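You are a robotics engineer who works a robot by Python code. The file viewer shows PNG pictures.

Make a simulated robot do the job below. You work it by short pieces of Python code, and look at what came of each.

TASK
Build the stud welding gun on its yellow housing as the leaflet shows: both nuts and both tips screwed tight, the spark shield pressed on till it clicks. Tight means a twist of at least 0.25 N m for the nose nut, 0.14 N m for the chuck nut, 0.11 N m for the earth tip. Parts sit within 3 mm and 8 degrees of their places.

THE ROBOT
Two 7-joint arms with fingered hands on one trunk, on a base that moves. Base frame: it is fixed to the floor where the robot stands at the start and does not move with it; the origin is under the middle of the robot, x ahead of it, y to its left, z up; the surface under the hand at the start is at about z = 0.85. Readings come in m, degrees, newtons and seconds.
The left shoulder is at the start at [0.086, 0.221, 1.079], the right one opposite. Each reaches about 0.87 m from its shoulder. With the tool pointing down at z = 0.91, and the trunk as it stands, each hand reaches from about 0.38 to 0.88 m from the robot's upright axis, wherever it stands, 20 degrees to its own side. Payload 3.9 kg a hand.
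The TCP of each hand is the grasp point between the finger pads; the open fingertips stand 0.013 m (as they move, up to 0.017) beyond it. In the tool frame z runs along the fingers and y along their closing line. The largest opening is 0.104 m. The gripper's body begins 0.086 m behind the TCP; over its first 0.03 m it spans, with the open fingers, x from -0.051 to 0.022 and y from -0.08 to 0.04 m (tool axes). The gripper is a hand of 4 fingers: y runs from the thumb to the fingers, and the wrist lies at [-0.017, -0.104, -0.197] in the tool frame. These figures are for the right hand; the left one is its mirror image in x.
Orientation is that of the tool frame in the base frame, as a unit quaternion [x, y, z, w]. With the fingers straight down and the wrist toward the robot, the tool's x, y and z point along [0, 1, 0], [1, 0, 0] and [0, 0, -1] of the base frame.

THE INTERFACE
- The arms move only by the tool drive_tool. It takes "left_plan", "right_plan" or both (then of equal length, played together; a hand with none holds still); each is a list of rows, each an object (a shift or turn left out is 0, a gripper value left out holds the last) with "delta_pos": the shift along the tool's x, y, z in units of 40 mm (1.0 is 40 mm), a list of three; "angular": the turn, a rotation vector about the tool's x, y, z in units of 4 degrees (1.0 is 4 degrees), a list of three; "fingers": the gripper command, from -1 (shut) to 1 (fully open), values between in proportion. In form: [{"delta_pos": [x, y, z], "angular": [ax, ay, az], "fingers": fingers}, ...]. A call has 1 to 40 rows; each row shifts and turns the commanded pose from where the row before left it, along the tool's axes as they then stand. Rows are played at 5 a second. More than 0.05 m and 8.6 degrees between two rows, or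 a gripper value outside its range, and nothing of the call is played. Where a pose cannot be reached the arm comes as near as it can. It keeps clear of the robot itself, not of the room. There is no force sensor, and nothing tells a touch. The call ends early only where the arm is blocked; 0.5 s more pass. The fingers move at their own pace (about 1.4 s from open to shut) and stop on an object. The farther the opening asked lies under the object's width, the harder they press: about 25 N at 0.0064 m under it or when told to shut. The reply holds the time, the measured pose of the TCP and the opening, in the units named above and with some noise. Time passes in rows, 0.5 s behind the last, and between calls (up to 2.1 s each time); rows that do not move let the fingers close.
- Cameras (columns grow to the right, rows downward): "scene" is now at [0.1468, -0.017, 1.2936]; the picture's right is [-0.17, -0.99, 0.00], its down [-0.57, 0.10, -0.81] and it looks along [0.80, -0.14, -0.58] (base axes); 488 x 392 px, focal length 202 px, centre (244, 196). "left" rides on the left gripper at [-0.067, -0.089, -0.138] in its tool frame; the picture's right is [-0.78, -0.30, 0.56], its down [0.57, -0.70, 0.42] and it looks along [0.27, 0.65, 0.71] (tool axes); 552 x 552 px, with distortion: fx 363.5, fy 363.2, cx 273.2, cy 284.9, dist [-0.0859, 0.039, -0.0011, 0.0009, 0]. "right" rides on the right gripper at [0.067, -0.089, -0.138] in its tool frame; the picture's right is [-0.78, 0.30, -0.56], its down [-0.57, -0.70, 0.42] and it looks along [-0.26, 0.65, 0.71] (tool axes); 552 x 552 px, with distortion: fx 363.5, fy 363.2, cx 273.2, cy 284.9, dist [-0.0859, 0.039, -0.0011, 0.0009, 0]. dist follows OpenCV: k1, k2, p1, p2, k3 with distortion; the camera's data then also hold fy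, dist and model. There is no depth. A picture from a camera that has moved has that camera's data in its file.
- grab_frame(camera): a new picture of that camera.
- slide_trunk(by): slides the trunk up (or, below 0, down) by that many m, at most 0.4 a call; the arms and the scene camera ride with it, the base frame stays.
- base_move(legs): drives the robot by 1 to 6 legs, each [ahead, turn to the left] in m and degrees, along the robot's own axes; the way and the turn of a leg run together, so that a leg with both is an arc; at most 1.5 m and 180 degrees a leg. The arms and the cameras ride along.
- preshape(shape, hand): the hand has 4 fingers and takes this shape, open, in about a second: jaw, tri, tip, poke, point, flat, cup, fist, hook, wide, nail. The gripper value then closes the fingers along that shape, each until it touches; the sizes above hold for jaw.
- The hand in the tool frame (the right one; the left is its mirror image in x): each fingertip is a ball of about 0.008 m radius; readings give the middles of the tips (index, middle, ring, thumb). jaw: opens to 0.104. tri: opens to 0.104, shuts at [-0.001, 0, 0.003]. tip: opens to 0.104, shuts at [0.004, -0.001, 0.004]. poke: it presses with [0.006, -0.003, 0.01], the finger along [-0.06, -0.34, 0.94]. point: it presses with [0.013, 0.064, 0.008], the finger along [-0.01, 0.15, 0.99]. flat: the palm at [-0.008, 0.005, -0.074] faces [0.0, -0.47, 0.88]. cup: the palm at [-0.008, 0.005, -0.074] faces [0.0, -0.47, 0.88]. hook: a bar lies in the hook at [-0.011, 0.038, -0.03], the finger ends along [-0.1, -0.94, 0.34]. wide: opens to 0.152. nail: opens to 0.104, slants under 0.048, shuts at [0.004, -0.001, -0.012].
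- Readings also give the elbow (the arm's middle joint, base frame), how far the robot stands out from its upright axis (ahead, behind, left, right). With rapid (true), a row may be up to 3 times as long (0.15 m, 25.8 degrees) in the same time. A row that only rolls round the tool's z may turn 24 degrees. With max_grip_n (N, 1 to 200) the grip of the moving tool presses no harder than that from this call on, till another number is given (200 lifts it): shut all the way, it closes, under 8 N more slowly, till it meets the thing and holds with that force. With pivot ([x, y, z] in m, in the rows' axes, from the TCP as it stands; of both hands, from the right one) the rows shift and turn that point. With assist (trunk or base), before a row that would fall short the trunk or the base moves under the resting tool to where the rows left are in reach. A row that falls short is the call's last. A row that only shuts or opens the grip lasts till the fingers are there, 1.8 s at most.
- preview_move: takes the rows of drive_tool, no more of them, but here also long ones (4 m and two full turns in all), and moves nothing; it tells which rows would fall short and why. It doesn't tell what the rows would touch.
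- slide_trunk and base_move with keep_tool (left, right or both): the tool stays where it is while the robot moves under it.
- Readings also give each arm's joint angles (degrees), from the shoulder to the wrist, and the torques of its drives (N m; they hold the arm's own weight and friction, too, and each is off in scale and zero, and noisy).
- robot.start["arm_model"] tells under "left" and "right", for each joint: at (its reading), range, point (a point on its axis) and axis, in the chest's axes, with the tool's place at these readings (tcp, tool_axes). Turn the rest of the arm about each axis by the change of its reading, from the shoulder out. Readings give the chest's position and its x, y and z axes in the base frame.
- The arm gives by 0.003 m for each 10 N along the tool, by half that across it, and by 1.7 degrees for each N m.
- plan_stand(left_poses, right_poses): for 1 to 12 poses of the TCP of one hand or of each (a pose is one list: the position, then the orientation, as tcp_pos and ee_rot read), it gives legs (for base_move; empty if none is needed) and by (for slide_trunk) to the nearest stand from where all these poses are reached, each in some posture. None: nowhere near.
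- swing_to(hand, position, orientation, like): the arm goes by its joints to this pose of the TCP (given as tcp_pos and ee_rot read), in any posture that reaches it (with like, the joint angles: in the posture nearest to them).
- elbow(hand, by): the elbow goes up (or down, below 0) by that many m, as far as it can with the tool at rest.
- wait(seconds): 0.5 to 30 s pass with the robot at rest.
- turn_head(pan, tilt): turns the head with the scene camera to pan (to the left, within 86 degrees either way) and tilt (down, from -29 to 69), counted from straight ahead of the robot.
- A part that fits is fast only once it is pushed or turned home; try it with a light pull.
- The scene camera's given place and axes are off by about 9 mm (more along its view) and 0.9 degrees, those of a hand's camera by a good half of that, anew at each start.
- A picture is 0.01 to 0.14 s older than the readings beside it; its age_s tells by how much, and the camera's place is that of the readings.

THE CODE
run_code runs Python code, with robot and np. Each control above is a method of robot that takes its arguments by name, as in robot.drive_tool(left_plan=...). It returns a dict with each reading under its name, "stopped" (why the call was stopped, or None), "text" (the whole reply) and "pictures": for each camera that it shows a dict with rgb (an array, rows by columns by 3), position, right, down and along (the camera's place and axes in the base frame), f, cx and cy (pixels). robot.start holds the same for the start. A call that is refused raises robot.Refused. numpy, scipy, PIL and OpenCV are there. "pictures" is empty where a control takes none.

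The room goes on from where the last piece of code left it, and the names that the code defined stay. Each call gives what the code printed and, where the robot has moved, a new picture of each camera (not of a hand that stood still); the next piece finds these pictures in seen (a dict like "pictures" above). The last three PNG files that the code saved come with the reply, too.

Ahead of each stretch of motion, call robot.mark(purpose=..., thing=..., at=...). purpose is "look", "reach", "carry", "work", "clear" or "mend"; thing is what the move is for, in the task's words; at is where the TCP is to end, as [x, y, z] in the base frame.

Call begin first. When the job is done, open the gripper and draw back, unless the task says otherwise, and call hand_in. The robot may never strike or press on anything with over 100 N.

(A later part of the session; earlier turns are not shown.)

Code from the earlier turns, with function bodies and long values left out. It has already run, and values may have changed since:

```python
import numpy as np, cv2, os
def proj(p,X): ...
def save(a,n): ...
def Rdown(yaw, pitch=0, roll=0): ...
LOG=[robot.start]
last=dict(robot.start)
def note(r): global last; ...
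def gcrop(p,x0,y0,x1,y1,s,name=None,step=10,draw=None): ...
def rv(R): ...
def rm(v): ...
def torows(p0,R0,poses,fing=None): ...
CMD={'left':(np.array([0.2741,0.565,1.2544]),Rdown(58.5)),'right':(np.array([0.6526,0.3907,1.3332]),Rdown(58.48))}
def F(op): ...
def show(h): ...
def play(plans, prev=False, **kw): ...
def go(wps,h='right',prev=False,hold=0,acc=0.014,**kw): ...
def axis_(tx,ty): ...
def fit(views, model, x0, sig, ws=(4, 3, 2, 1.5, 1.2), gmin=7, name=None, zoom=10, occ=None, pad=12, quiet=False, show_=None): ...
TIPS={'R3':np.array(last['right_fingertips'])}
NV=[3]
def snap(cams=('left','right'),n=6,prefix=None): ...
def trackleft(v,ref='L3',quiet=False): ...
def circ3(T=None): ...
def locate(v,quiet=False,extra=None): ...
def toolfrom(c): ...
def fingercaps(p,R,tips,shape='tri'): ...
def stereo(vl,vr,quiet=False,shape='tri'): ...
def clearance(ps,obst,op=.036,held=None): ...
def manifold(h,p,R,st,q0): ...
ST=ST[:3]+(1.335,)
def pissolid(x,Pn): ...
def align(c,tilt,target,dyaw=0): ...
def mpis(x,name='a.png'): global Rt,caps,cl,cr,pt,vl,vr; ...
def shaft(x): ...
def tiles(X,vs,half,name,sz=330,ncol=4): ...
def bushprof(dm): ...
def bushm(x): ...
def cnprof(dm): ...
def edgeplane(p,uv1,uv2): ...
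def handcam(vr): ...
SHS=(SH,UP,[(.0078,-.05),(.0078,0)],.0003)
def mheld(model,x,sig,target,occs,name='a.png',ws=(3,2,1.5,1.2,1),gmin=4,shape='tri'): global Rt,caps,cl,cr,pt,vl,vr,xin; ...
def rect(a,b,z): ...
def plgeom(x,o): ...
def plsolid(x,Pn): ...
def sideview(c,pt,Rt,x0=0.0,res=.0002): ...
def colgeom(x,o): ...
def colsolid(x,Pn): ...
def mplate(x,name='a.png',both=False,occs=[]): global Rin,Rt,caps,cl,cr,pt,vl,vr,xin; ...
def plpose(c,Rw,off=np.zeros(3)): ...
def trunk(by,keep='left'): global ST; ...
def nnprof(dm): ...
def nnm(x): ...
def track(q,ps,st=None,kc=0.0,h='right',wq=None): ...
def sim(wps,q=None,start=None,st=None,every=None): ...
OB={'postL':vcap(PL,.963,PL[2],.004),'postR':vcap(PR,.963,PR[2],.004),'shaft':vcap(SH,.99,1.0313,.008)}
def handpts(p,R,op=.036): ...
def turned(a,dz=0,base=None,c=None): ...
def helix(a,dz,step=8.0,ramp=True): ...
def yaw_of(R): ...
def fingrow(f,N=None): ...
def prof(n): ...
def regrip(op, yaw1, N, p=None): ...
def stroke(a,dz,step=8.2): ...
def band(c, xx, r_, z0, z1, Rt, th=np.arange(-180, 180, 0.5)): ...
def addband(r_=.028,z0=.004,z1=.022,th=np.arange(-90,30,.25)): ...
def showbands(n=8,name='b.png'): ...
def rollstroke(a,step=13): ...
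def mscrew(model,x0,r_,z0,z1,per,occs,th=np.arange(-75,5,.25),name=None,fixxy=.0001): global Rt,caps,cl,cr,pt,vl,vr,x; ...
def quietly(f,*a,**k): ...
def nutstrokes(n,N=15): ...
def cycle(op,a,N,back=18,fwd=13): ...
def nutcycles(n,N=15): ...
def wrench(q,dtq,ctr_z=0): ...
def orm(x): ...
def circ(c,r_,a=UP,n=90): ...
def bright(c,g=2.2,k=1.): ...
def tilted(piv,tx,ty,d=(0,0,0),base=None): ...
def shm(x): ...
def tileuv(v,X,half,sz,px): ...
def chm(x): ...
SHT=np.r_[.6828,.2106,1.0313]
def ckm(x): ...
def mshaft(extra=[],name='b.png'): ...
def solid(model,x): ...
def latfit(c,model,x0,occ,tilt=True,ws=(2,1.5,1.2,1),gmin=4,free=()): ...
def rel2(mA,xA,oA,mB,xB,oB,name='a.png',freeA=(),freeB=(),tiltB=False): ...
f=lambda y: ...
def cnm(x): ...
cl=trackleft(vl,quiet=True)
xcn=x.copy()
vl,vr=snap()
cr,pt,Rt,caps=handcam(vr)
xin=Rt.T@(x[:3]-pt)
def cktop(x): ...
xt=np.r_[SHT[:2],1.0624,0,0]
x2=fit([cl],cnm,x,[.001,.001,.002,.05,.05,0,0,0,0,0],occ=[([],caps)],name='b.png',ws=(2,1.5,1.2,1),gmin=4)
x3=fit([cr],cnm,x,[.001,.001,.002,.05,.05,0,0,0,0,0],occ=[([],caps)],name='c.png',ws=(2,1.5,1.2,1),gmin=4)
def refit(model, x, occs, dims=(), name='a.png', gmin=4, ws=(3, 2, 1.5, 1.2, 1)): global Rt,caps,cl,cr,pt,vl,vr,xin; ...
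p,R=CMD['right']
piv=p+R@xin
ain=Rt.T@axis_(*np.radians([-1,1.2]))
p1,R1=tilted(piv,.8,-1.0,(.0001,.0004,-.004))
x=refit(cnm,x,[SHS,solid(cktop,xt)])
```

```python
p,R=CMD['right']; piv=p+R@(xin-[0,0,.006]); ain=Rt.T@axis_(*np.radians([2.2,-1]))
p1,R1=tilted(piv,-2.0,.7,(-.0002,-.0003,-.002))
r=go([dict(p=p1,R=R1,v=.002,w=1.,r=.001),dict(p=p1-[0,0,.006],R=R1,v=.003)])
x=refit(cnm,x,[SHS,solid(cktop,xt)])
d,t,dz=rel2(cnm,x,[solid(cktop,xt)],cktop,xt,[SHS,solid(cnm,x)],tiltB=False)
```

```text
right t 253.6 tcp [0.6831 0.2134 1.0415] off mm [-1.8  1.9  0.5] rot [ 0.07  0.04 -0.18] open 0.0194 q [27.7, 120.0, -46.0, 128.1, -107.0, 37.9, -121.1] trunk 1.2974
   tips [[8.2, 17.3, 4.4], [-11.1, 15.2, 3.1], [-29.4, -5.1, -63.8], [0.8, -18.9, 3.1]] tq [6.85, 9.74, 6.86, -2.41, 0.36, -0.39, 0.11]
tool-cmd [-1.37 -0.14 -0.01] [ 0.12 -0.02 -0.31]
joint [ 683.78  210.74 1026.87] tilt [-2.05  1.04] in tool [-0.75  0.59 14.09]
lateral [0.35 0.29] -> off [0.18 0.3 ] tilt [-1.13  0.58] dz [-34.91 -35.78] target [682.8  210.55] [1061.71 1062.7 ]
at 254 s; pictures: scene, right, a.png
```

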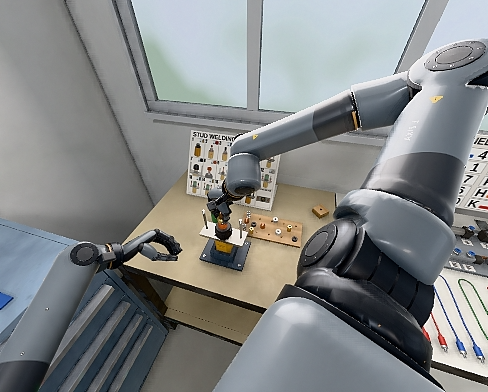

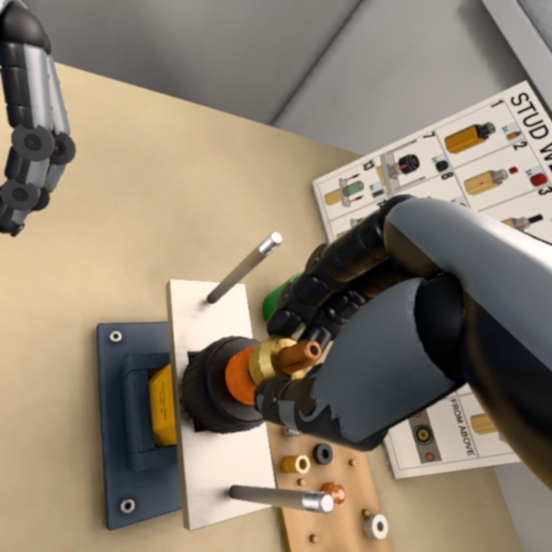

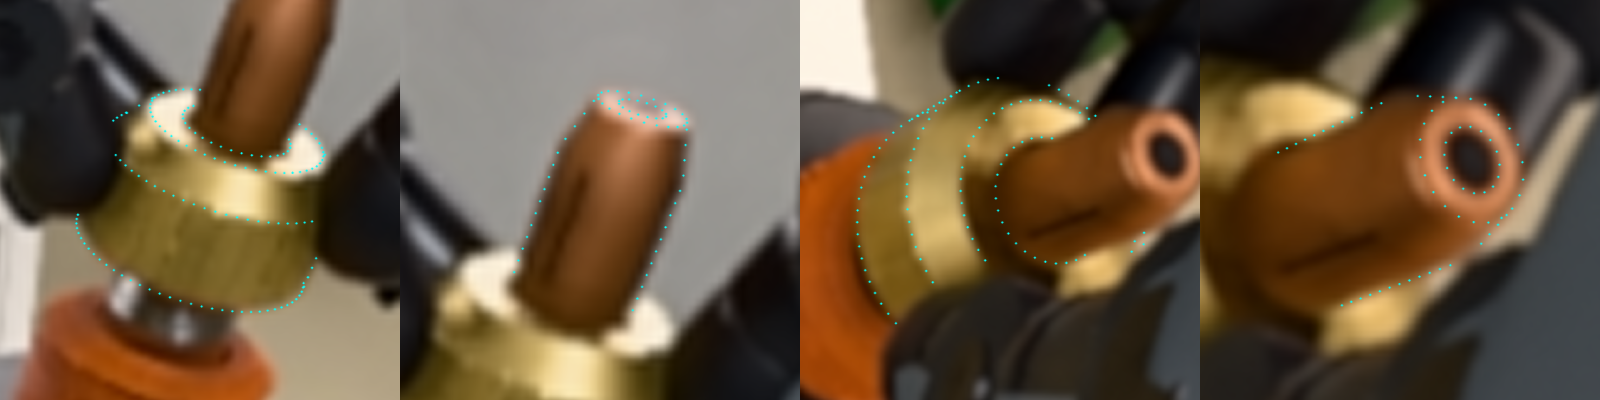

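```python
print(last["right joints allow a turn about the tool's z of"])
p,R=CMD['right']; cax=p+R@(xin-[0,0,.008]); print(p,cax,yaw_of(R))
OB2={k:OB[k] for k in ('postL','postR')}
for a in (15,0,-30,-60,-75,-90,-105,-120):
    P=turned(a,-.006); 
    M=manifold('right',P[0],Rdown(45+a),ST,np.radians([20,100,-40,122,-125,70,-80]))
    ps=[turned(b) for b in np.linspace(0,a,13)[1:]]
    print(45+a,clearance([P],OB2,.034),int(max(m[2].min() for m in M)),robot.preview_move(right_plan=torows(p,R,ps))['text'][:60].split('\n')[0],end=' ')
    if a: sim([dict(p=q[0],R=q[1]) for q in ps[2::3]])
    else: print()
```

```text
[320.0, -10.0]
[0.68493532 0.21152218 1.04099916] [0.68556389 0.21116962 1.03487375] 45.01243235145147
60 {'postL': np.float64(8.3), 'postR': np.float64(17.1)} 18 every row is in reach end q [  25  123  -50  124  -90   25 -152] least margin 16 j4 at 0/48 max err 0.0000 min|q6| 25
45 {'postL': np.float64(16.1), 'postR': np.float64(21.9)} 15 every row is in reach 
15 {'postL': np.float64(34.6), 'postR': np.float64(30.4)} 14 every row is in reach end q [  29  109  -39  129 -117   67  -88] least margin 14 j4 at 31/48 max err 0.0000 min|q6| 38
-15 {'postL': np.float64(45.5), 'postR': np.float64(23.7)} 19 every row is in reach end q [  35   95  -40  124 -119   94  -64] least margin 14 j4 at 17/48 max err 0.0000 min|q6| 38
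-30 {'postL': np.float64(37.0), 'postR': np.float64(16.2)} 25 every row is in reach end q [  38   89  -42  120 -117  104  -52] least margin 11 j6 at 47/48 max err 0.0000 min|q6| 38
-45 {'postL': np.float64(28.5), 'postR': np.float64(11.1)} 24 every row is in reach end q [  40   84  -44  114 -114  111  -40] least margin 4 j6 at 47/48 max err 0.0000 min|q6| 38
-60 {'postL': np.float64(21.0), 'postR': np.float64(12.5)} 21 every row is in reach end q [  46   83  -50  109 -108  114  -27] least margin 1 j6 at 47/48 max err 0.0000 min|q6| 38
-75 {'postL': np.float64(15.6), 'postR': np.float64(10.8)} 21 every row is in reach end q [  52   82  -57  103 -100  114  -14] least margin 1 j6 at 41/48 max err 0.0000 min|q6| 38
at 254 s; pictures: scene
```

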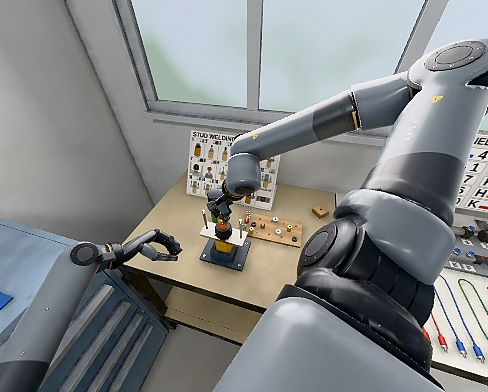

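```python
robot.mark(purpose='work',thing='chuck nut',at=(CMD['right'][0]-[0,0,.002]).tolist())
cax=np.r_[.6850,.2109,0]
def zl(name='a.png'):
    # heights from the still left camera
    global x,xt
    x,_,i1=latfit(cl,cnm,np.r_[SHT[:2],x[2],0,0,x[5:]],([SHS,solid(cktop,xt)],caps),tilt=True)
    xt,_,i2=latfit(cl,cktop,np.r_[SHT[:2],xt[2],0,0],([SHS,solid(cnm,x)],caps),tilt=False)
    u=proj(cl,np.r_[SHT[:2],1.04]); u2=proj(cr,np.r_[SHT[:2],1.04])
    save(np.hstack([i1,i2,gcrop(cl,u[0]-50,u[1]-50,u[0]+50,u[1]+50,4)[:400,:400],gcrop(cr,u2[0]-50,u2[1]-50,u2[0]+50,u2[1]+50,4)[:400,:400]]),name)
    print('nut z %.2f chuck top %.2f diff %.2f'%(x[2]*1e3,xt[2]*1e3,(xt[2]-x[2])*1e3),'lat',np.round((x[:2]-SHT[:2])*1e3,2),np.round(np.degrees(x[3:5]),1))
def look():
    global cl,cr,pt,Rt,caps,vl,vr
    vl,vr=snap(); cl,cr,pt,Rt,caps=stereo(vl,vr,True)
xt[2]=1.0617; zl()
ps=helix(-95,-.0012)
r=play({'right':(ps,[None]*len(ps))})
look(); zl()
```

```text
nut z 1026.54 chuck top 1061.33 diff 34.78 lat [0.19 0.22] [-0.3 -0.3]
right t 256.7 tcp [0.6827 0.211  1.0397] off mm [-2.9  0.1 -0.1] rot [-0.3   0.13 -0.11] open 0.0201 q [44.6, 84.3, -48.3, 112.9, -110.8, 112.1, -35.2] trunk 1.293
   tips [[7.9, 15.6, 4.2], [-10.9, 15.6, 2.9], [-29.4, -5.1, -63.8], [-1.1, -19.2, 1.9]] tq [10.62, 9.51, 7.91, -0.38, 0.13, 0.53, 0.06]
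tool-cmd [-1.26 -0.91  0.44] [-0.56  0.14 -0.27]
nut z 1026.04 chuck top 1061.33 diff 35.29 lat [0.01 0.01] [-1.8 -2.1]
at 257 s; pictures: scene, right, a.png
```

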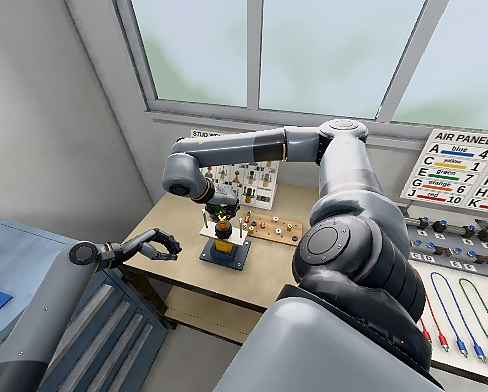

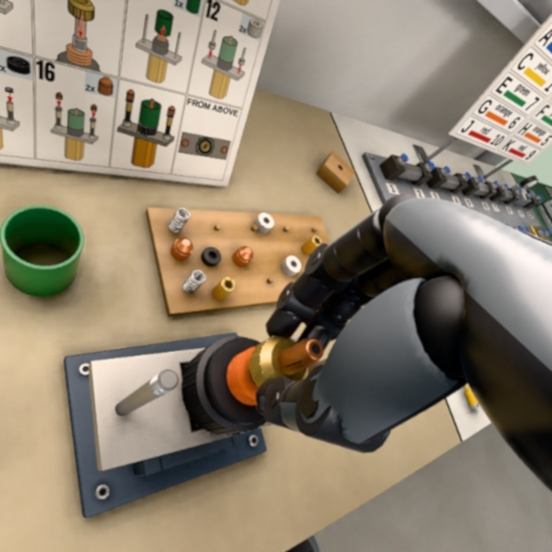

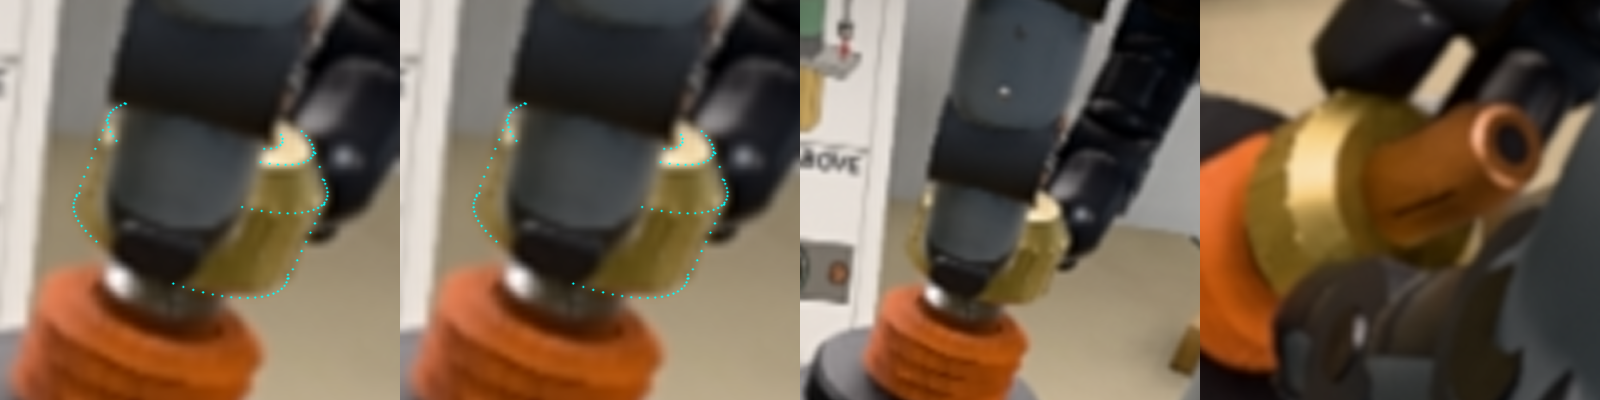

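```python
PAX=np.r_[.6828+.0013,.2106+.0002,1.0372]
regrip(.032,50,12,PAX)
look(); zl('a.png')
stroke(-100,-.001)
look(); 
regrip(.032,50,12)
look(); zl('b.png')
```

```text
right t 262.0 tcp [0.6823 0.2108 1.0377] off mm [-1.8 -0.   0.5] rot [ 0.15  0.07 -0.24] open 0.022 q [33.0, 122.1, -53.1, 130.5, -111.8, 32.1, -121.9] trunk 1.2931
   tips [[8.1, 17.9, 5.0], [-11.0, 16.5, 3.6], [-30.5, -6.7, -54.7], [0.3, -20.0, 2.8]] tq [6.18, 8.92, 6.08, -2.22, 0.25, -0.33, 0.12]
tool-cmd [-1.44 -0.59  0.6 ] [ 0.14  0.03 -0.24]
nut z 1025.62 chuck top 1062.02 diff 36.40 lat [-0.02 -0.03] [0.3 0.4]
right t 265.3 tcp [0.6811 0.2126 1.0365] off mm [-3.   1.8  0.3] rot [-0.18 -0.19 -0.01] open 0.0212 q [51.3, 82.9, -56.5, 112.2, -111.5, 113.7, -33.3] trunk 1.2926
   tips [[8.3, 18.1, 3.5], [-11.6, 15.3, 3.1], [-30.2, -3.7, -63.9], [0.5, -18.8, 2.5]] tq [11.14, 7.56, 7.1, -0.81, 0.52, 0.86, 0.12]
tool-cmd [-1.65 -0.45  0.5 ] [-0.28 -0.12 -0.06]
right t 269.3 tcp [0.6836 0.2103 1.0374] off mm [-0.5 -0.5  1.2] rot [-0.08 -0.22 -0.13] open 0.0215 q [43.3, 120.5, -63.2, 130.8, -113.8, 34.0, -122.8] trunk 1.2953
   tips [[8.1, 19.1, 4.2], [-11.0, 16.4, 4.4], [-29.2, -7.0, -53.4], [0.2, -22.7, 2.7]] tq [6.4, 8.2, 6.46, -1.61, 0.47, -0.41, 0.08]
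tool-cmd [-0.7  -0.46  0.47] [ 0.01 -0.25 -0.12]
nut z 1025.09 chuck top 1061.99 diff 36.90 lat [0.06 0.07] [0.1 0.1]
at 269 s; pictures: scene, right, a.png, b.png
```

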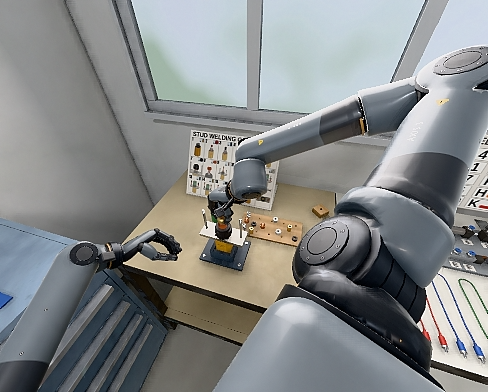

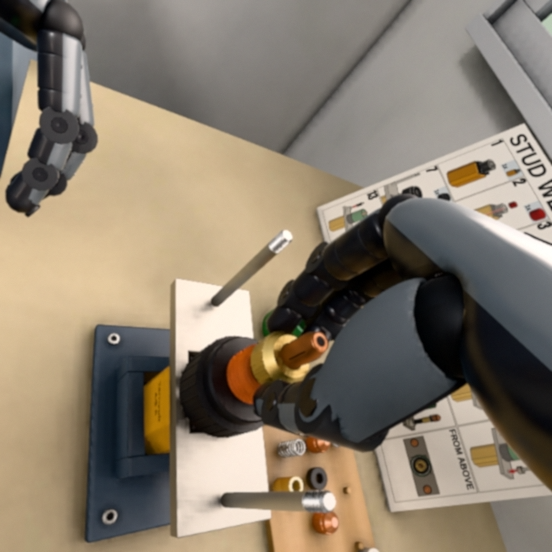

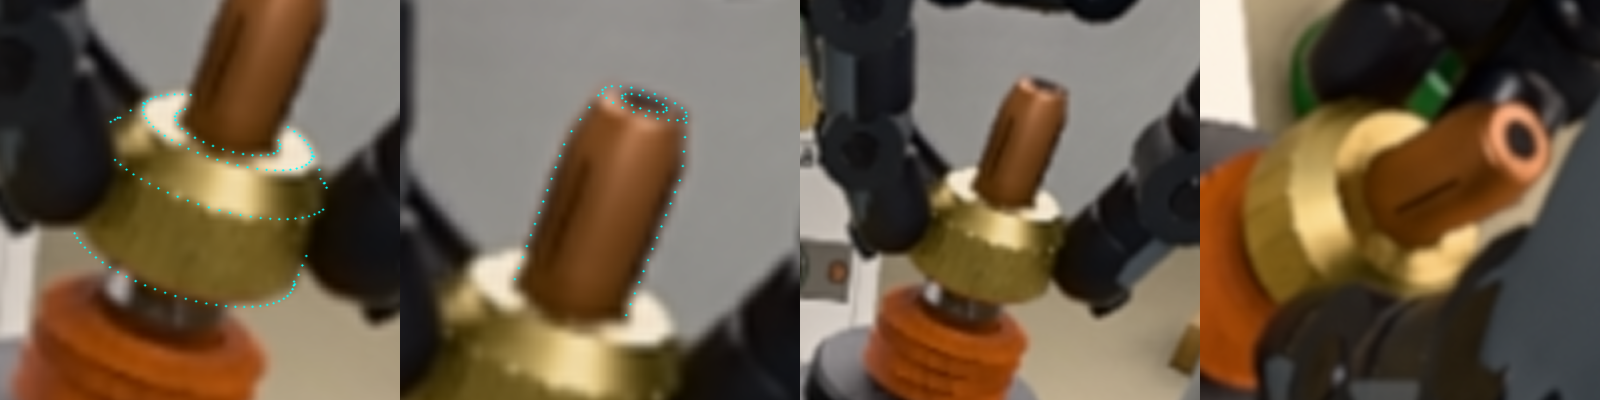

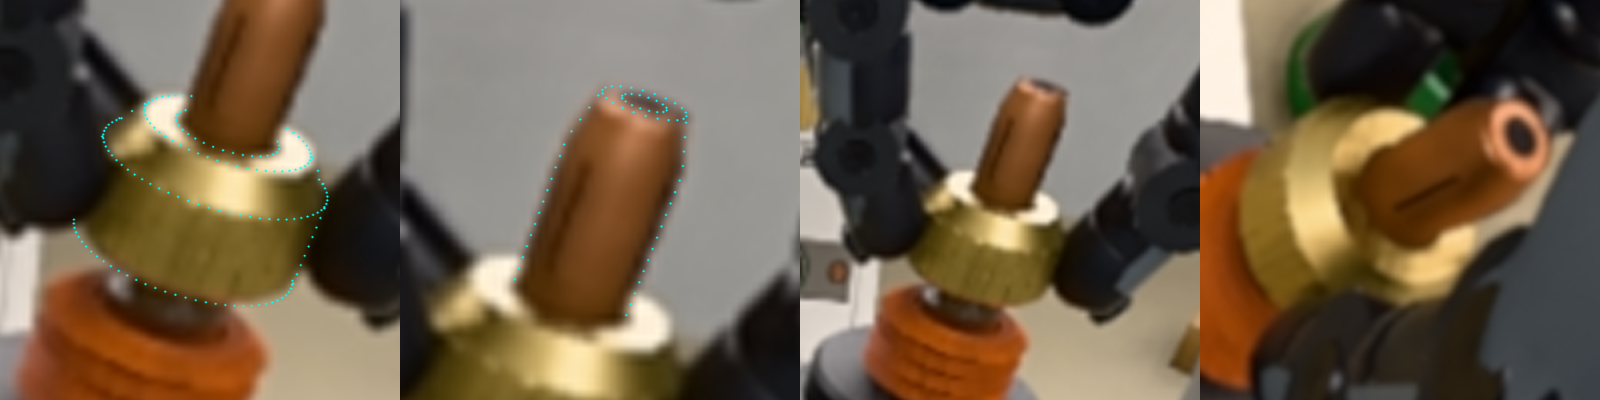

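```python
def cycle(op,a,N,dz=0,back=18,fwd=14):
    n=int(np.ceil(a/back))+1; m=int(np.ceil(a/fwd))+1
    rows=[{'fingers':F(op)}]+[{'angular':[0,0,float(-a*s/4)]} for s in np.diff(np.r_[0,prof(n)])]+[{'delta_pos':[0,0,-dz/.04]},{'fingers':-1}]+[{'angular':[0,0,float(a*s/4)]} for s in np.diff(np.r_[0,prof(m)])]
    r=note(robot.drive_tool(right_plan=rows,max_grip_n=N)); p,R=CMD['right']; CMD['right']=(p-R[:,2]*dz,R); return r
def status():
    T=np.array(last['right_fingertips'])*1e3; ye=np.degrees(rv(Rt@CMD['right'][1].T))[2]
    print('  t',last['time'],'tips x',np.round(T[[0,1,3],0],1),'y',np.round(T[[0,1,3],1],1),'yaw lag %.2f'%ye,'tq',last['right_joint torques'][3:],'dz %.1f'%((pt-CMD['right'][0])[2]*1e3))
    return T[3,0]-(T[0,0]+T[1,0])/2
def zn(name='a.png'):
    global x
    x,_,i1=latfit(cl,cnm,np.r_[SHT[:2],x[2]-.0003,0,0,x[5:]],([SHS,solid(cktop,xt)],caps),tilt=False)
    u2=proj(cr,np.r_[SHT[:2],1.04]); SEQ.append(np.vstack([cv2.resize(i1,(260,260)),gcrop(cr,u2[0]-45,u2[1]-45,u2[0]+45,u2[1]+45,2.9)[:260,:260]]))
    print('nut z %.2f'%(x[2]*1e3),end='')
SEQ=[]
def cncycles(n,N=16,first=False):
    for k in range(n):
        if first and k==0: fingrow(-1,N); r=rollstroke(-100,14)
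        else: r=cycle(.032,100,N,-.0004)
        quietly(look); zn(); d=status(); 
        if d<-1.2 or last['right_joint torques'][6]>.2 or r.get('stopped'): break
    save(np.hstack(SEQ[-6:]),'a.png')
cncycles(5,first=True)
```

```text
nut z 1025.76  t 272.3 tips x [  7.7 -11.3  -0.6] y [ 16.4  14.7 -20. ] yaw lag -0.23 tq [-0.79, -0.12, 0.52, 0.13] dz 0.0
nut z 1025.76  t 278.1 tips x [  7.7 -11.3  -2.1] y [ 17.9  14.7 -18.6] yaw lag -0.24 tq [-1.08, -0.08, 0.83, 0.22] dz -0.5
at 278 s; pictures: scene, right, a.png
```

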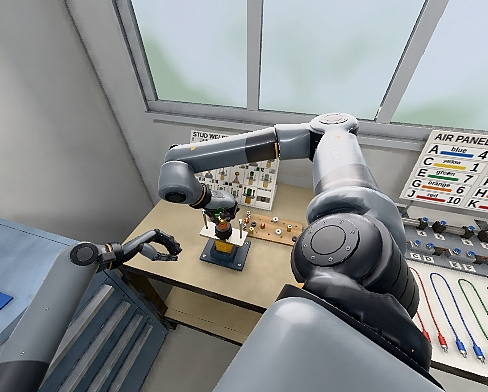

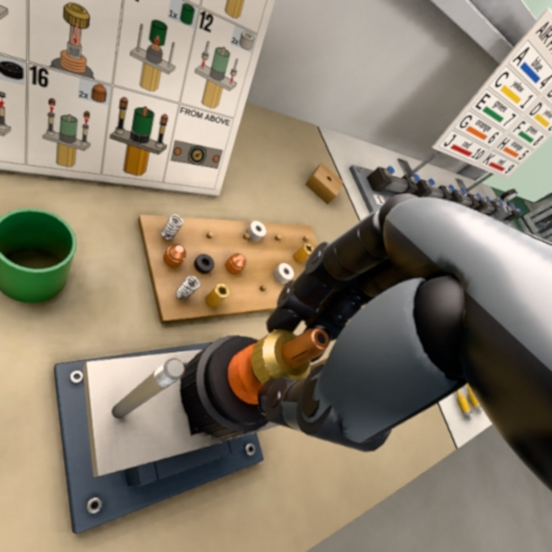

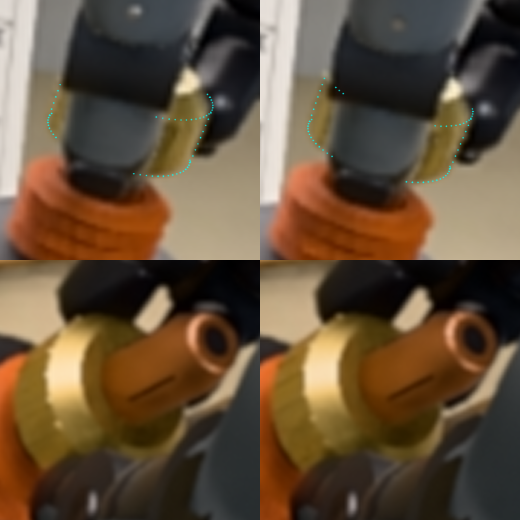

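```python
def rdiff(v,z0=1.025):
    c=locate(v,quiet=True); p_,R_=toolfrom(c); cp=fingercaps(p_,R_,TIPS[v],'tri')
    xx=np.r_[SHT[:2]+[.0008,0],z0,0,0,xcn[5:]]; t0=np.r_[SHT[:2]+[.0008,0],1.062,0,0]
    b,_,i2=latfit(c,cktop,t0,([SHS,solid(cnm,xx)],cp),tilt=False,ws=(3,2,1.5,1.2,1))
    a,_,i1=latfit(c,cnm,xx,([SHS,solid(cktop,b)],cp),tilt=False,ws=(3,2,1.5,1.2,1))
    return a,b,np.vstack([cv2.resize(i1,(260,260)),cv2.resize(i2,(260,260))]),yaw_of(R_)
ims=[]
for k in range(NV[0]-5,NV[0]+1):
    a,b,im,yw=rdiff('R%d'%k); ims.append(im); print(k,round(yw),'nut %.2f chuck %.2f diff %.2f'%(a[2]*1e3,b[2]*1e3,(b[2]-a[2])*1e3))
save(np.hstack(ims),'a.png')
```

```text
98 -50 nut 1026.50 chuck 1062.79 diff 36.28
99 50 nut 1025.13 chuck 1062.05 diff 36.92
100 -50 nut 1026.12 chuck 1062.80 diff 36.68
101 50 nut 1024.76 chuck 1061.99 diff 37.23
102 -50 nut 1025.52 chuck 1062.54 diff 37.02
103 -50 nut 1024.94 chuck 1062.40 diff 37.45
at 278 s; pictures: a.png
```

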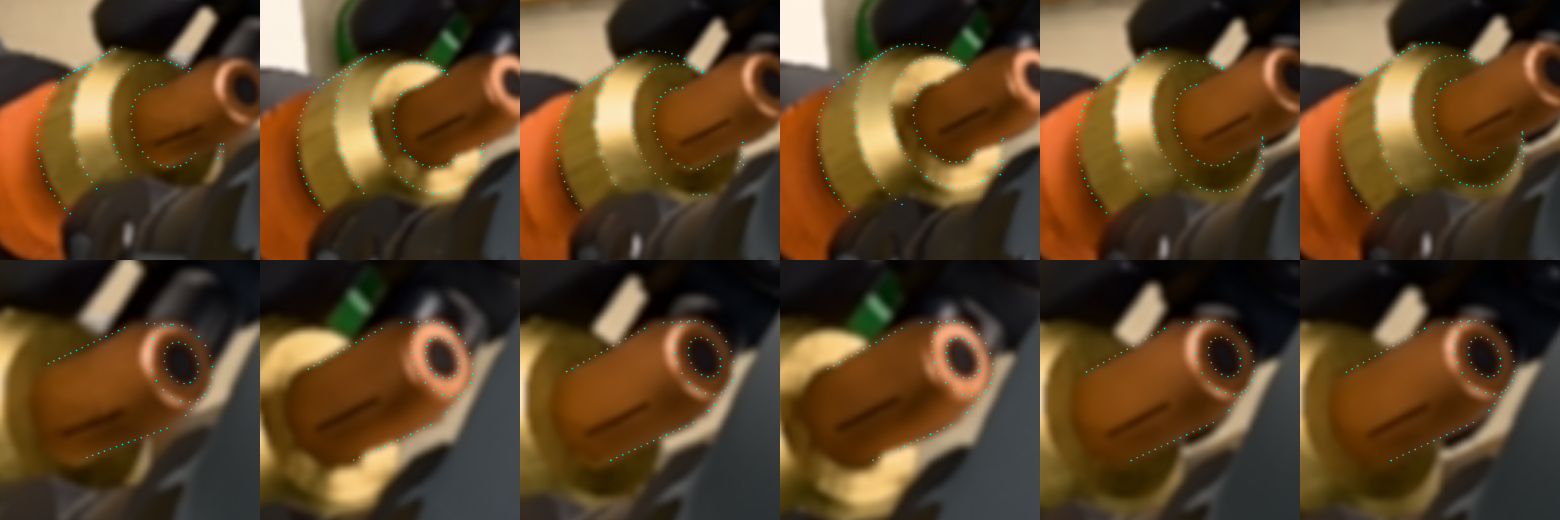

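```python
DF=[37.45]
def cncycles(n,N=16):
    for k in range(n):
        r=cycle(.032,100,N,-.0004)
        quietly(look); a,b,im,yw=rdiff(vr,1.0624-DF[-1]*1e-3-.0003); SEQ.append(im); DF.append((b[2]-a[2])*1e3); print('diff %.2f'%DF[-1],end=''); d=status()
        if d<-1.3 or last['right_joint torques'][6]>.27 or DF[-1]-DF[-2]<.15 or r.get('stopped'): break
    save(np.hstack(SEQ[-6:]),'a.png')
cncycles(6)
```

```text
diff 37.64  t 283.7 tips x [  7.6 -10.4  -1.2] y [ 17.   14.  -19.1] yaw lag -0.11 tq [-0.79, 0.15, 0.38, 0.16] dz -0.2
diff 35.72  t 289.3 tips x [  8.2 -11.   -0.1] y [ 18.7  17.2 -17.6] yaw lag -0.12 tq [-0.73, 0.13, 1.0, 0.06] dz -0.2
at 289 s; pictures: scene, a.png
```

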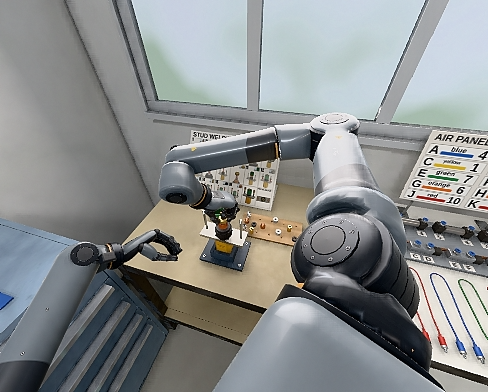

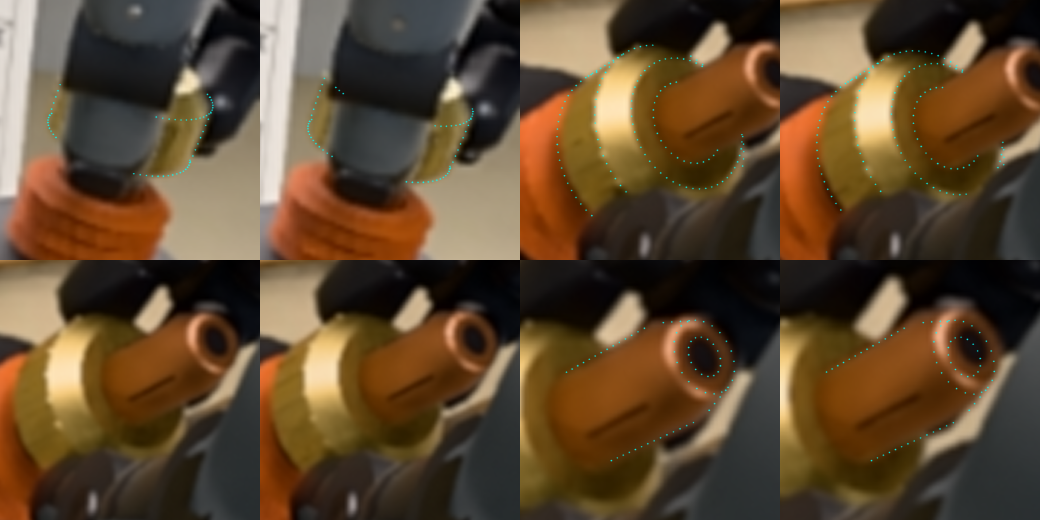

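```python
def both(x): # origin chuck top; x[5]= top to nut bottom
    D=x[5]; return x[:3],axis_(x[3],x[4]),[(xcn[5],-D+.0006),(xcn[5],-D+xcn[6]),(xcn[7],-D+xcn[8]),(.006,-D+xcn[8]+1e-5,0),(.006,-.0055,0),(.0043,0)],[(.0023,0),(xcn[9],-D+xcn[8])]
def rdiff(v,D=.0375):
    c=locate(v,quiet=True); p_,R_=toolfrom(c); cp=fingercaps(p_,R_,TIPS[v],'tri'); cc,_=circ3(TIPS[v]); best=None
    x0=np.r_[(p_+R_@(cc*[.5,1,1]))[:2],1.0623,0,0,D]
    y=fit([c],both,x0,[.002,.002,0,0,0,0],occ=[([],cp)],ws=(4,3,2),gmin=4,quiet=True)
    y[3:5]=(y[:2]-SHT[:2]-[.0008,0])/.12*0
    y=fit([c],both,y,[.002,.002,0,0,0,.002],occ=[([],cp)],ws=(2,2,1.5,1.2,1),gmin=4,quiet=True)
    return y,cv2.resize(fit.im,(260,260),interpolation=cv2.INTER_AREA),yaw_of(R_)
ims=[]
for k in [98,100,102,103,104,105]:
    y,im,yw=rdiff('R%d'%k); ims.append(im); print(k,round(yw),np.round(y*1e3,2))
save(np.hstack(ims),'a.png')
```

```text
98 -50 [ 683.75  210.1  1062.3     0.     -0.     36.29]
100 -50 [ 683.03  209.95 1062.3    -0.     -0.     36.95]
102 -50 [ 683.42  210.1  1062.3    -0.     -0.     37.34]
103 -50 [ 683.64  210.39 1062.3     0.     -0.     37.54]
104 -50 [ 683.75  210.54 1062.3     0.      0.     37.66]
105 -50 [ 684.12  208.64 1062.3     0.     -0.     38.48]
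at 289 s; pictures: a.png
```

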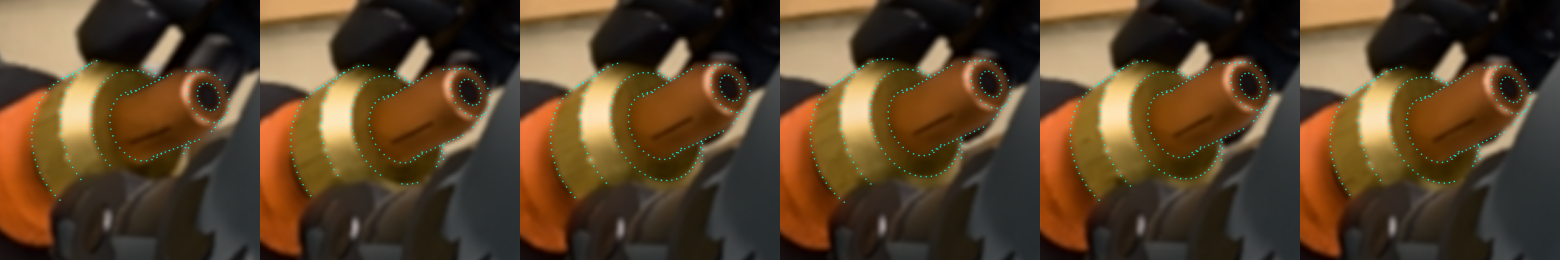

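```python
DF=[36.29,36.95,37.34,37.54,37.66,38.48]
def cncycles(n,N=16):
    for k in range(n):
        r=cycle(.032,100,N,-.0004)
        quietly(look); y,im,yw=rdiff(vr,DF[-1]*1e-3+.0002); SEQ.append(im); DF.append(y[5]*1e3); print('diff %.2f'%DF[-1],np.round(y[:2]*1e3,1),end=''); d=status()
        if d<-1.3 or last['right_joint torques'][6]>.27 or DF[-1]-DF[-3]<.2 or r.get('stopped'): break
    save(np.hstack(SEQ[-6:]),'a.png')
SEQ=[]
cncycles(4)
```

```text
diff 38.47 [685. 209.]  t 295.2 tips x [  8.2 -11.   -0.7] y [ 18.7  17.2 -17.9] yaw lag -0.25 tq [-0.6, 0.25, 0.74, 0.12] dz -0.4
diff 38.67 [683.8 209.5]  t 301.2 tips x [  7.7 -10.8  -0.2] y [ 17.8  15.8 -17.7] yaw lag 0.05 tq [-0.36, 0.22, 0.81, 0.05] dz 0.2
at 301 s; pictures: scene, a.png
```

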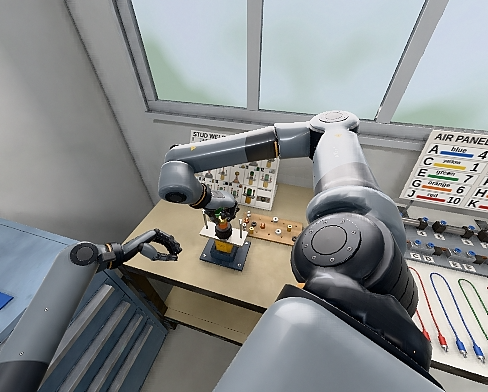

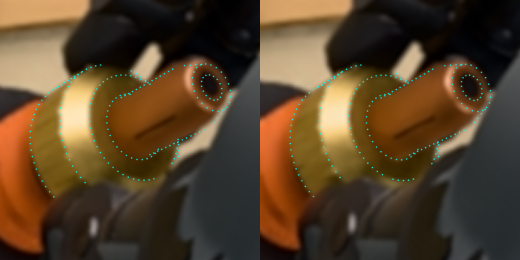

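```python
A=[];B=[]
for k in [100,102,103,104,105,106,107]:
    y,im,yw=rdiff('R%d'%k,.038); c=locate('R%d'%k,quiet=True); u=proj(c,y[:3]); A.append(gcrop(bright(c,1.3),u[0]-85,u[1]-15,u[0]+15,u[1]+60,4)[:299,:399])
    c=trackleft('L%d'%k,quiet=True); u=proj(c,np.r_[SHT[:2],1.03]); B.append(gcrop(c,u[0]-28,u[1]-28,u[0]+28,u[1]+28,7.2)[:399,:399])
A.append(A[0]*0);B.append(B[0]*0)
save(np.vstack([np.hstack(A[:4]),np.hstack(A[4:])]),'a.png'); save(np.vstack([np.hstack(B[:4]),np.hstack(B[4:])]),'b.png')
```

```text
at 301 s; pictures: a.png, b.png
```

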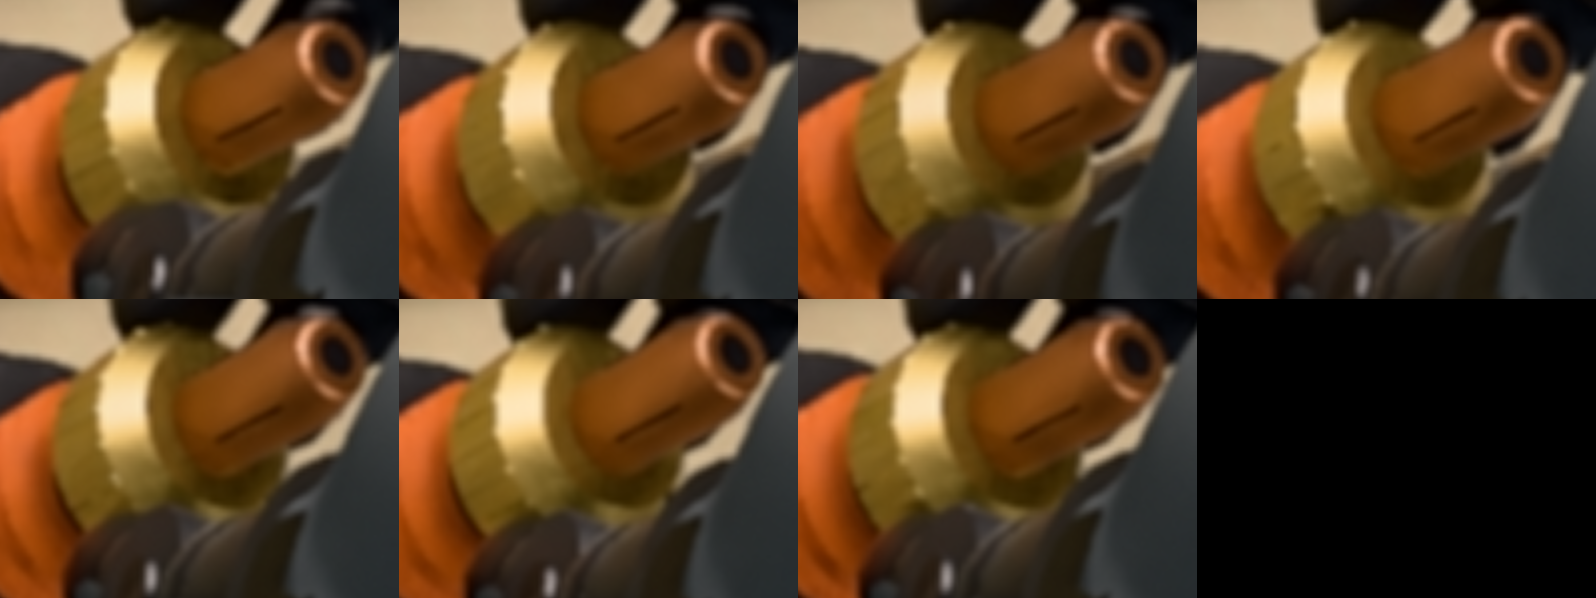

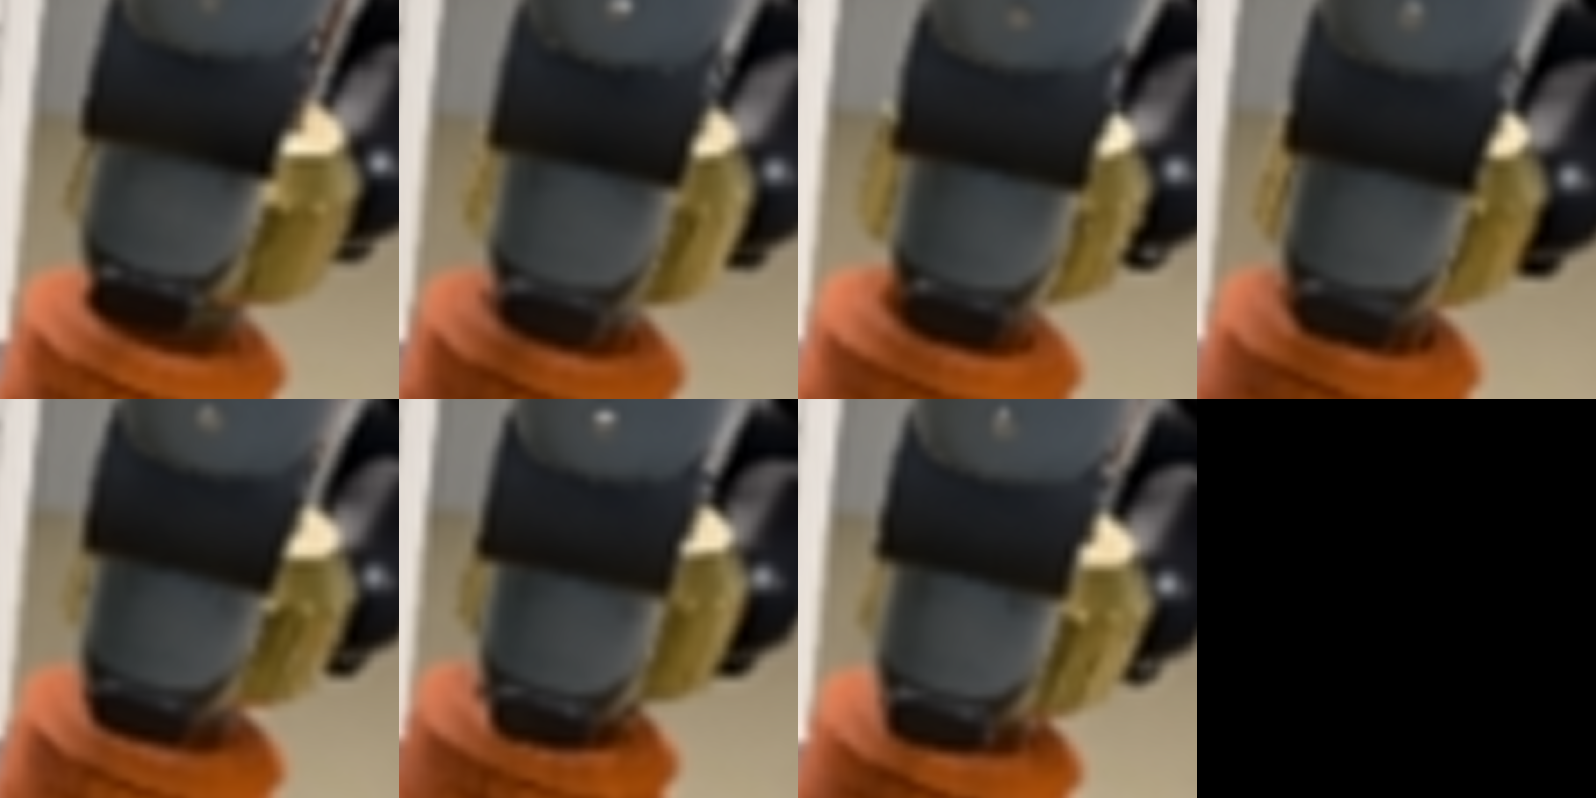

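```python
def cncycles(n,N=16):
    for k in range(n):
        r=cycle(.032,100,N,-.00035)
        quietly(look); y,im,yw=rdiff(vr,DF[-1]*1e-3+.0002); SEQ.append(im); DF.append(y[5]*1e3); print('diff %.2f'%DF[-1],np.round(y[:2]*1e3,1),end=''); d=status()
        if d<-1.0 or last['right_joint torques'][6]>.25 or DF[-1]-DF[-4]<.3 or r.get('stopped'): break
    save(np.hstack(SEQ[-6:]),'a.png')
cncycles(4)
```

```text
diff 38.68 [685.6 209.5]  t 307.1 tips x [  8.9 -10.5  -0.2] y [ 20.1  15.9 -17.7] yaw lag -0.02 tq [-0.8, 0.07, 0.81, 0.11] dz -0.5
at 307 s; pictures: scene, a.png
```

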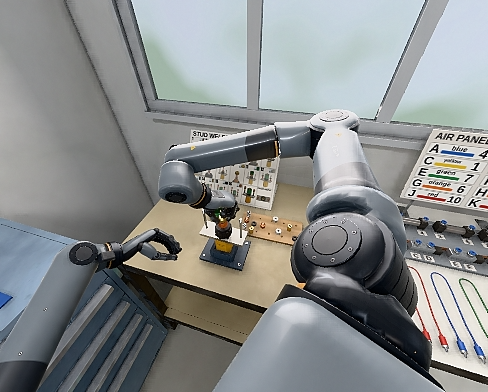

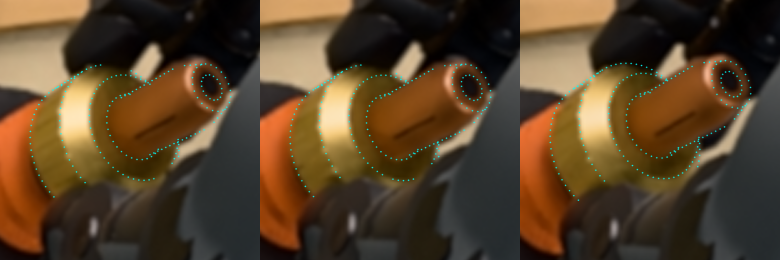

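```python
TQ1=np.mean([L['right_joint torques'] for L in LOG[-7:-4]],0); print(TQ1)
for L in LOG[-7:]: print(L['time'],L['right_joint angles'],L['right_joint torques'],L['right_opening'])
r=note(robot.drive_tool(right_plan=[{'fingers':-1},{'angular':[0,0,1.25]},{'angular':[0,0,1.25]}],max_grip_n=25))
p0,R0=CMD['right']; CMD['right']=(p0,R0@rm([0,0,np.radians(10)])); show('right')
quietly(look); y,im,yw=rdiff(vr,.0386); print(y*1e3); status()
w=wrench(last['right_joint angles'],np.array(last['right_joint torques'])-TQ1)
A=[]
for k in [NV[0]-3,NV[0]-2,NV[0]-1,NV[0]]:
    y,im,yw=rdiff('R%d'%k,.0386); c=locate('R%d'%k,quiet=True); p_,R_=toolfrom(c)
    b=band(c,y[:3]-[0,0,y[5]],.0141,.002,.0125,Rdown(-50),np.arange(-100,40,.25)); b=b.mean(2); b=b/(cv2.GaussianBlur(b,(0,0),sigmaX=25,sigmaY=.1)+3)
    A.append(np.vstack([cv2.resize(np.clip(128+(b-b.mean())*900,0,255),None,fx=2,fy=8),np.zeros((6,1120))]))
save(np.dstack([np.vstack(A)]*3).astype(np.uint8),'a.png')
```

```text
[12.19        8.69666667  8.3        -0.88666667 -0.01666667  0.57666667
  0.17      ]
272.3 [54.4, 83.3, -61.2, 111.9, -110.6, 111.9, -32.3] [12.39, 8.8, 7.91, -0.79, -0.12, 0.52, 0.13] 0.0191
278.1 [54.0, 83.3, -60.5, 112.0, -110.5, 112.0, -32.3] [12.7, 8.63, 8.71, -1.08, -0.08, 0.83, 0.22] 0.0203
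283.7 [53.3, 83.1, -59.8, 112.1, -111.0, 112.2, -32.4] [11.48, 8.66, 8.28, -0.79, 0.15, 0.38, 0.16] 0.0175
289.3 [53.8, 83.5, -60.6, 112.3, -110.8, 111.5, -32.1] [10.99, 8.11, 7.46, -0.73, 0.13, 1.0, 0.06] 0.0203
295.2 [52.3, 82.7, -59.0, 111.6, -111.4, 112.3, -32.6] [11.51, 8.04, 8.25, -0.6, 0.25, 0.74, 0.12] 0.0198
301.2 [55.5, 83.7, -62.5, 112.0, -110.0, 111.0, -32.4] [11.09, 8.52, 7.62, -0.36, 0.22, 0.81, 0.05] 0.0194
307.1 [56.2, 84.0, -63.1, 112.4, -109.9, 110.9, -31.9] [12.25, 8.25, 8.03, -0.8, 0.07, 0.81, 0.11] 0.0212
right t 308.2 tcp [0.6832 0.211  1.035 ] off mm [-0.9  0.2  1.1] rot [ 0.03 -0.11  0.02] open 0.0191 q [62.0, 83.0, -70.2, 108.1, -103.7, 110.9, -23.8] trunk 1.2943
   tips [[8.8, 19.0, 3.6], [-11.5, 15.7, 3.3], [-30.6, -3.8, -64.0], [-0.6, -17.3, 3.0]] tq [13.03, 7.71, 8.34, -1.14, 0.07, 1.09, 0.18]
[ 685.5113449   209.20335027 1062.3           0.           -0.
   39.21690331]
  t 308.2 tips x [  8.8 -11.5  -0.6] y [ 19.   15.7 -17.3] yaw lag 0.08 tq [-1.14, 0.07, 1.09, 0.18] dz -0.3
axis.z [-0.29  0.84 -0.08 -0.97  0.23  0.24  0.8 ] wrench [-0.69  0.37 -2.21 -0.04 -0.02  0.02] sd [0.82 0.85 1.25 0.1  0.09 0.09]
at 308 s; pictures: scene, right, a.png
```

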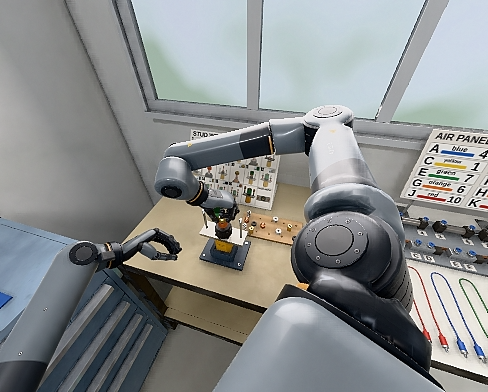

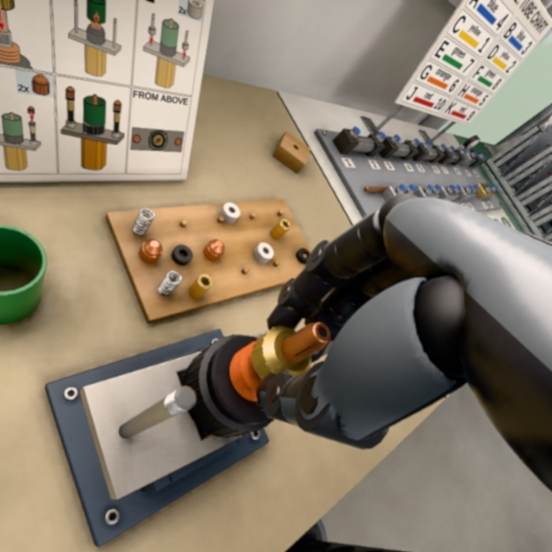

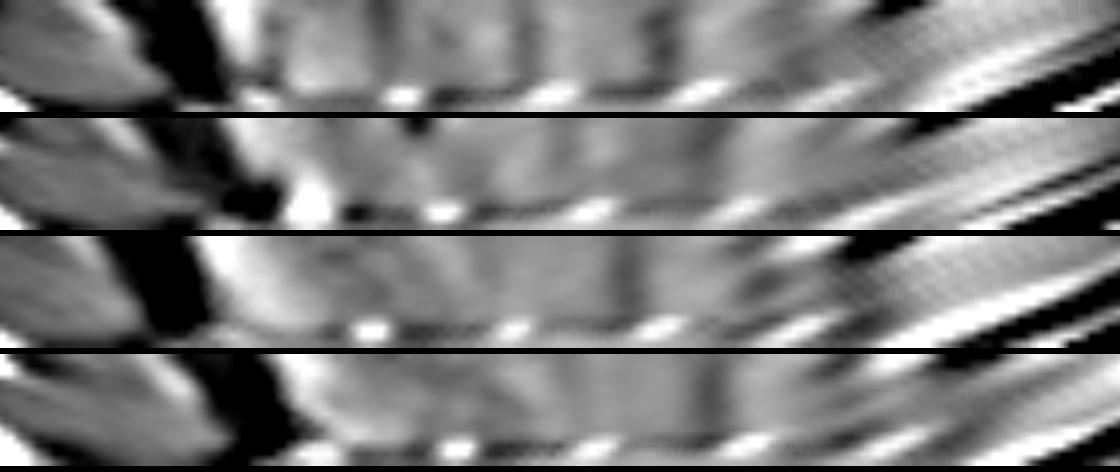

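```python
def knurl(v,y,yaw0=-60):
    c=locate(v,quiet=True); th=np.arange(-100,40,.25)
    b=band(c,y[:3]-[0,0,y[5]],.0141,.002,.0135,Rdown(yaw0),th).mean(2); b=b/(cv2.GaussianBlur(b,(0,0),sigmaX=25,sigmaY=.1)+3)
    k=(th>-65)&(th<0); rows=[((r_[k]-r_[k].mean())*np.hanning(k.sum())*np.exp(2j*np.pi*th[k]/18)).sum() for r_ in b[9:]]
    z=rows[int(np.argmax(np.abs(rows)))]
    KB.append(np.vstack([cv2.resize(np.clip(128+(b-b.mean())*900,0,255),None,fx=2,fy=6),np.zeros((6,1120))]))
    return np.angle(z)/2/np.pi*18,abs(z)
KB=[]; y,im,yw=rdiff(vr,.039); KP=[knurl(vr,y)[0]]; print(KP)
def cncycles(n,N=20):
    for k in range(n):
        r=cycle(.032,100,N,-.00035)
        quietly(look); y,im,yw=rdiff(vr,DF[-1]*1e-3+.0002); SEQ.append(im); DF.append(y[5]*1e3); ph,am=knurl(vr,y); sl=(ph-KP[-1]-99+9)%18-9; KP.append(ph)
        print('diff %.2f slip %.1f (%.1f)'%(DF[-1],sl,am),end=''); d=status()
        if d<-1.0 or last['right_joint torques'][6]>.27 or abs(sl)>4.5 or r.get('stopped'): break
    save(np.hstack(SEQ[-6:]),'a.png'); save(np.dstack([np.vstack(KB[-7:])]*3).astype(np.uint8),'b.png')
DF.append(39.2)
cncycles(4)
```

```text
[np.float64(1.025545147892437)]
diff 38.97 slip -5.8 (6.6)  t 314.0 tips x [  8.  -11.2  -2.3] y [ 17.3  14.2 -19.3] yaw lag -0.30 tq [-0.6, 0.47, 0.55, 0.13] dz 0.3
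at 314 s; pictures: scene, right, a.png, b.png
```

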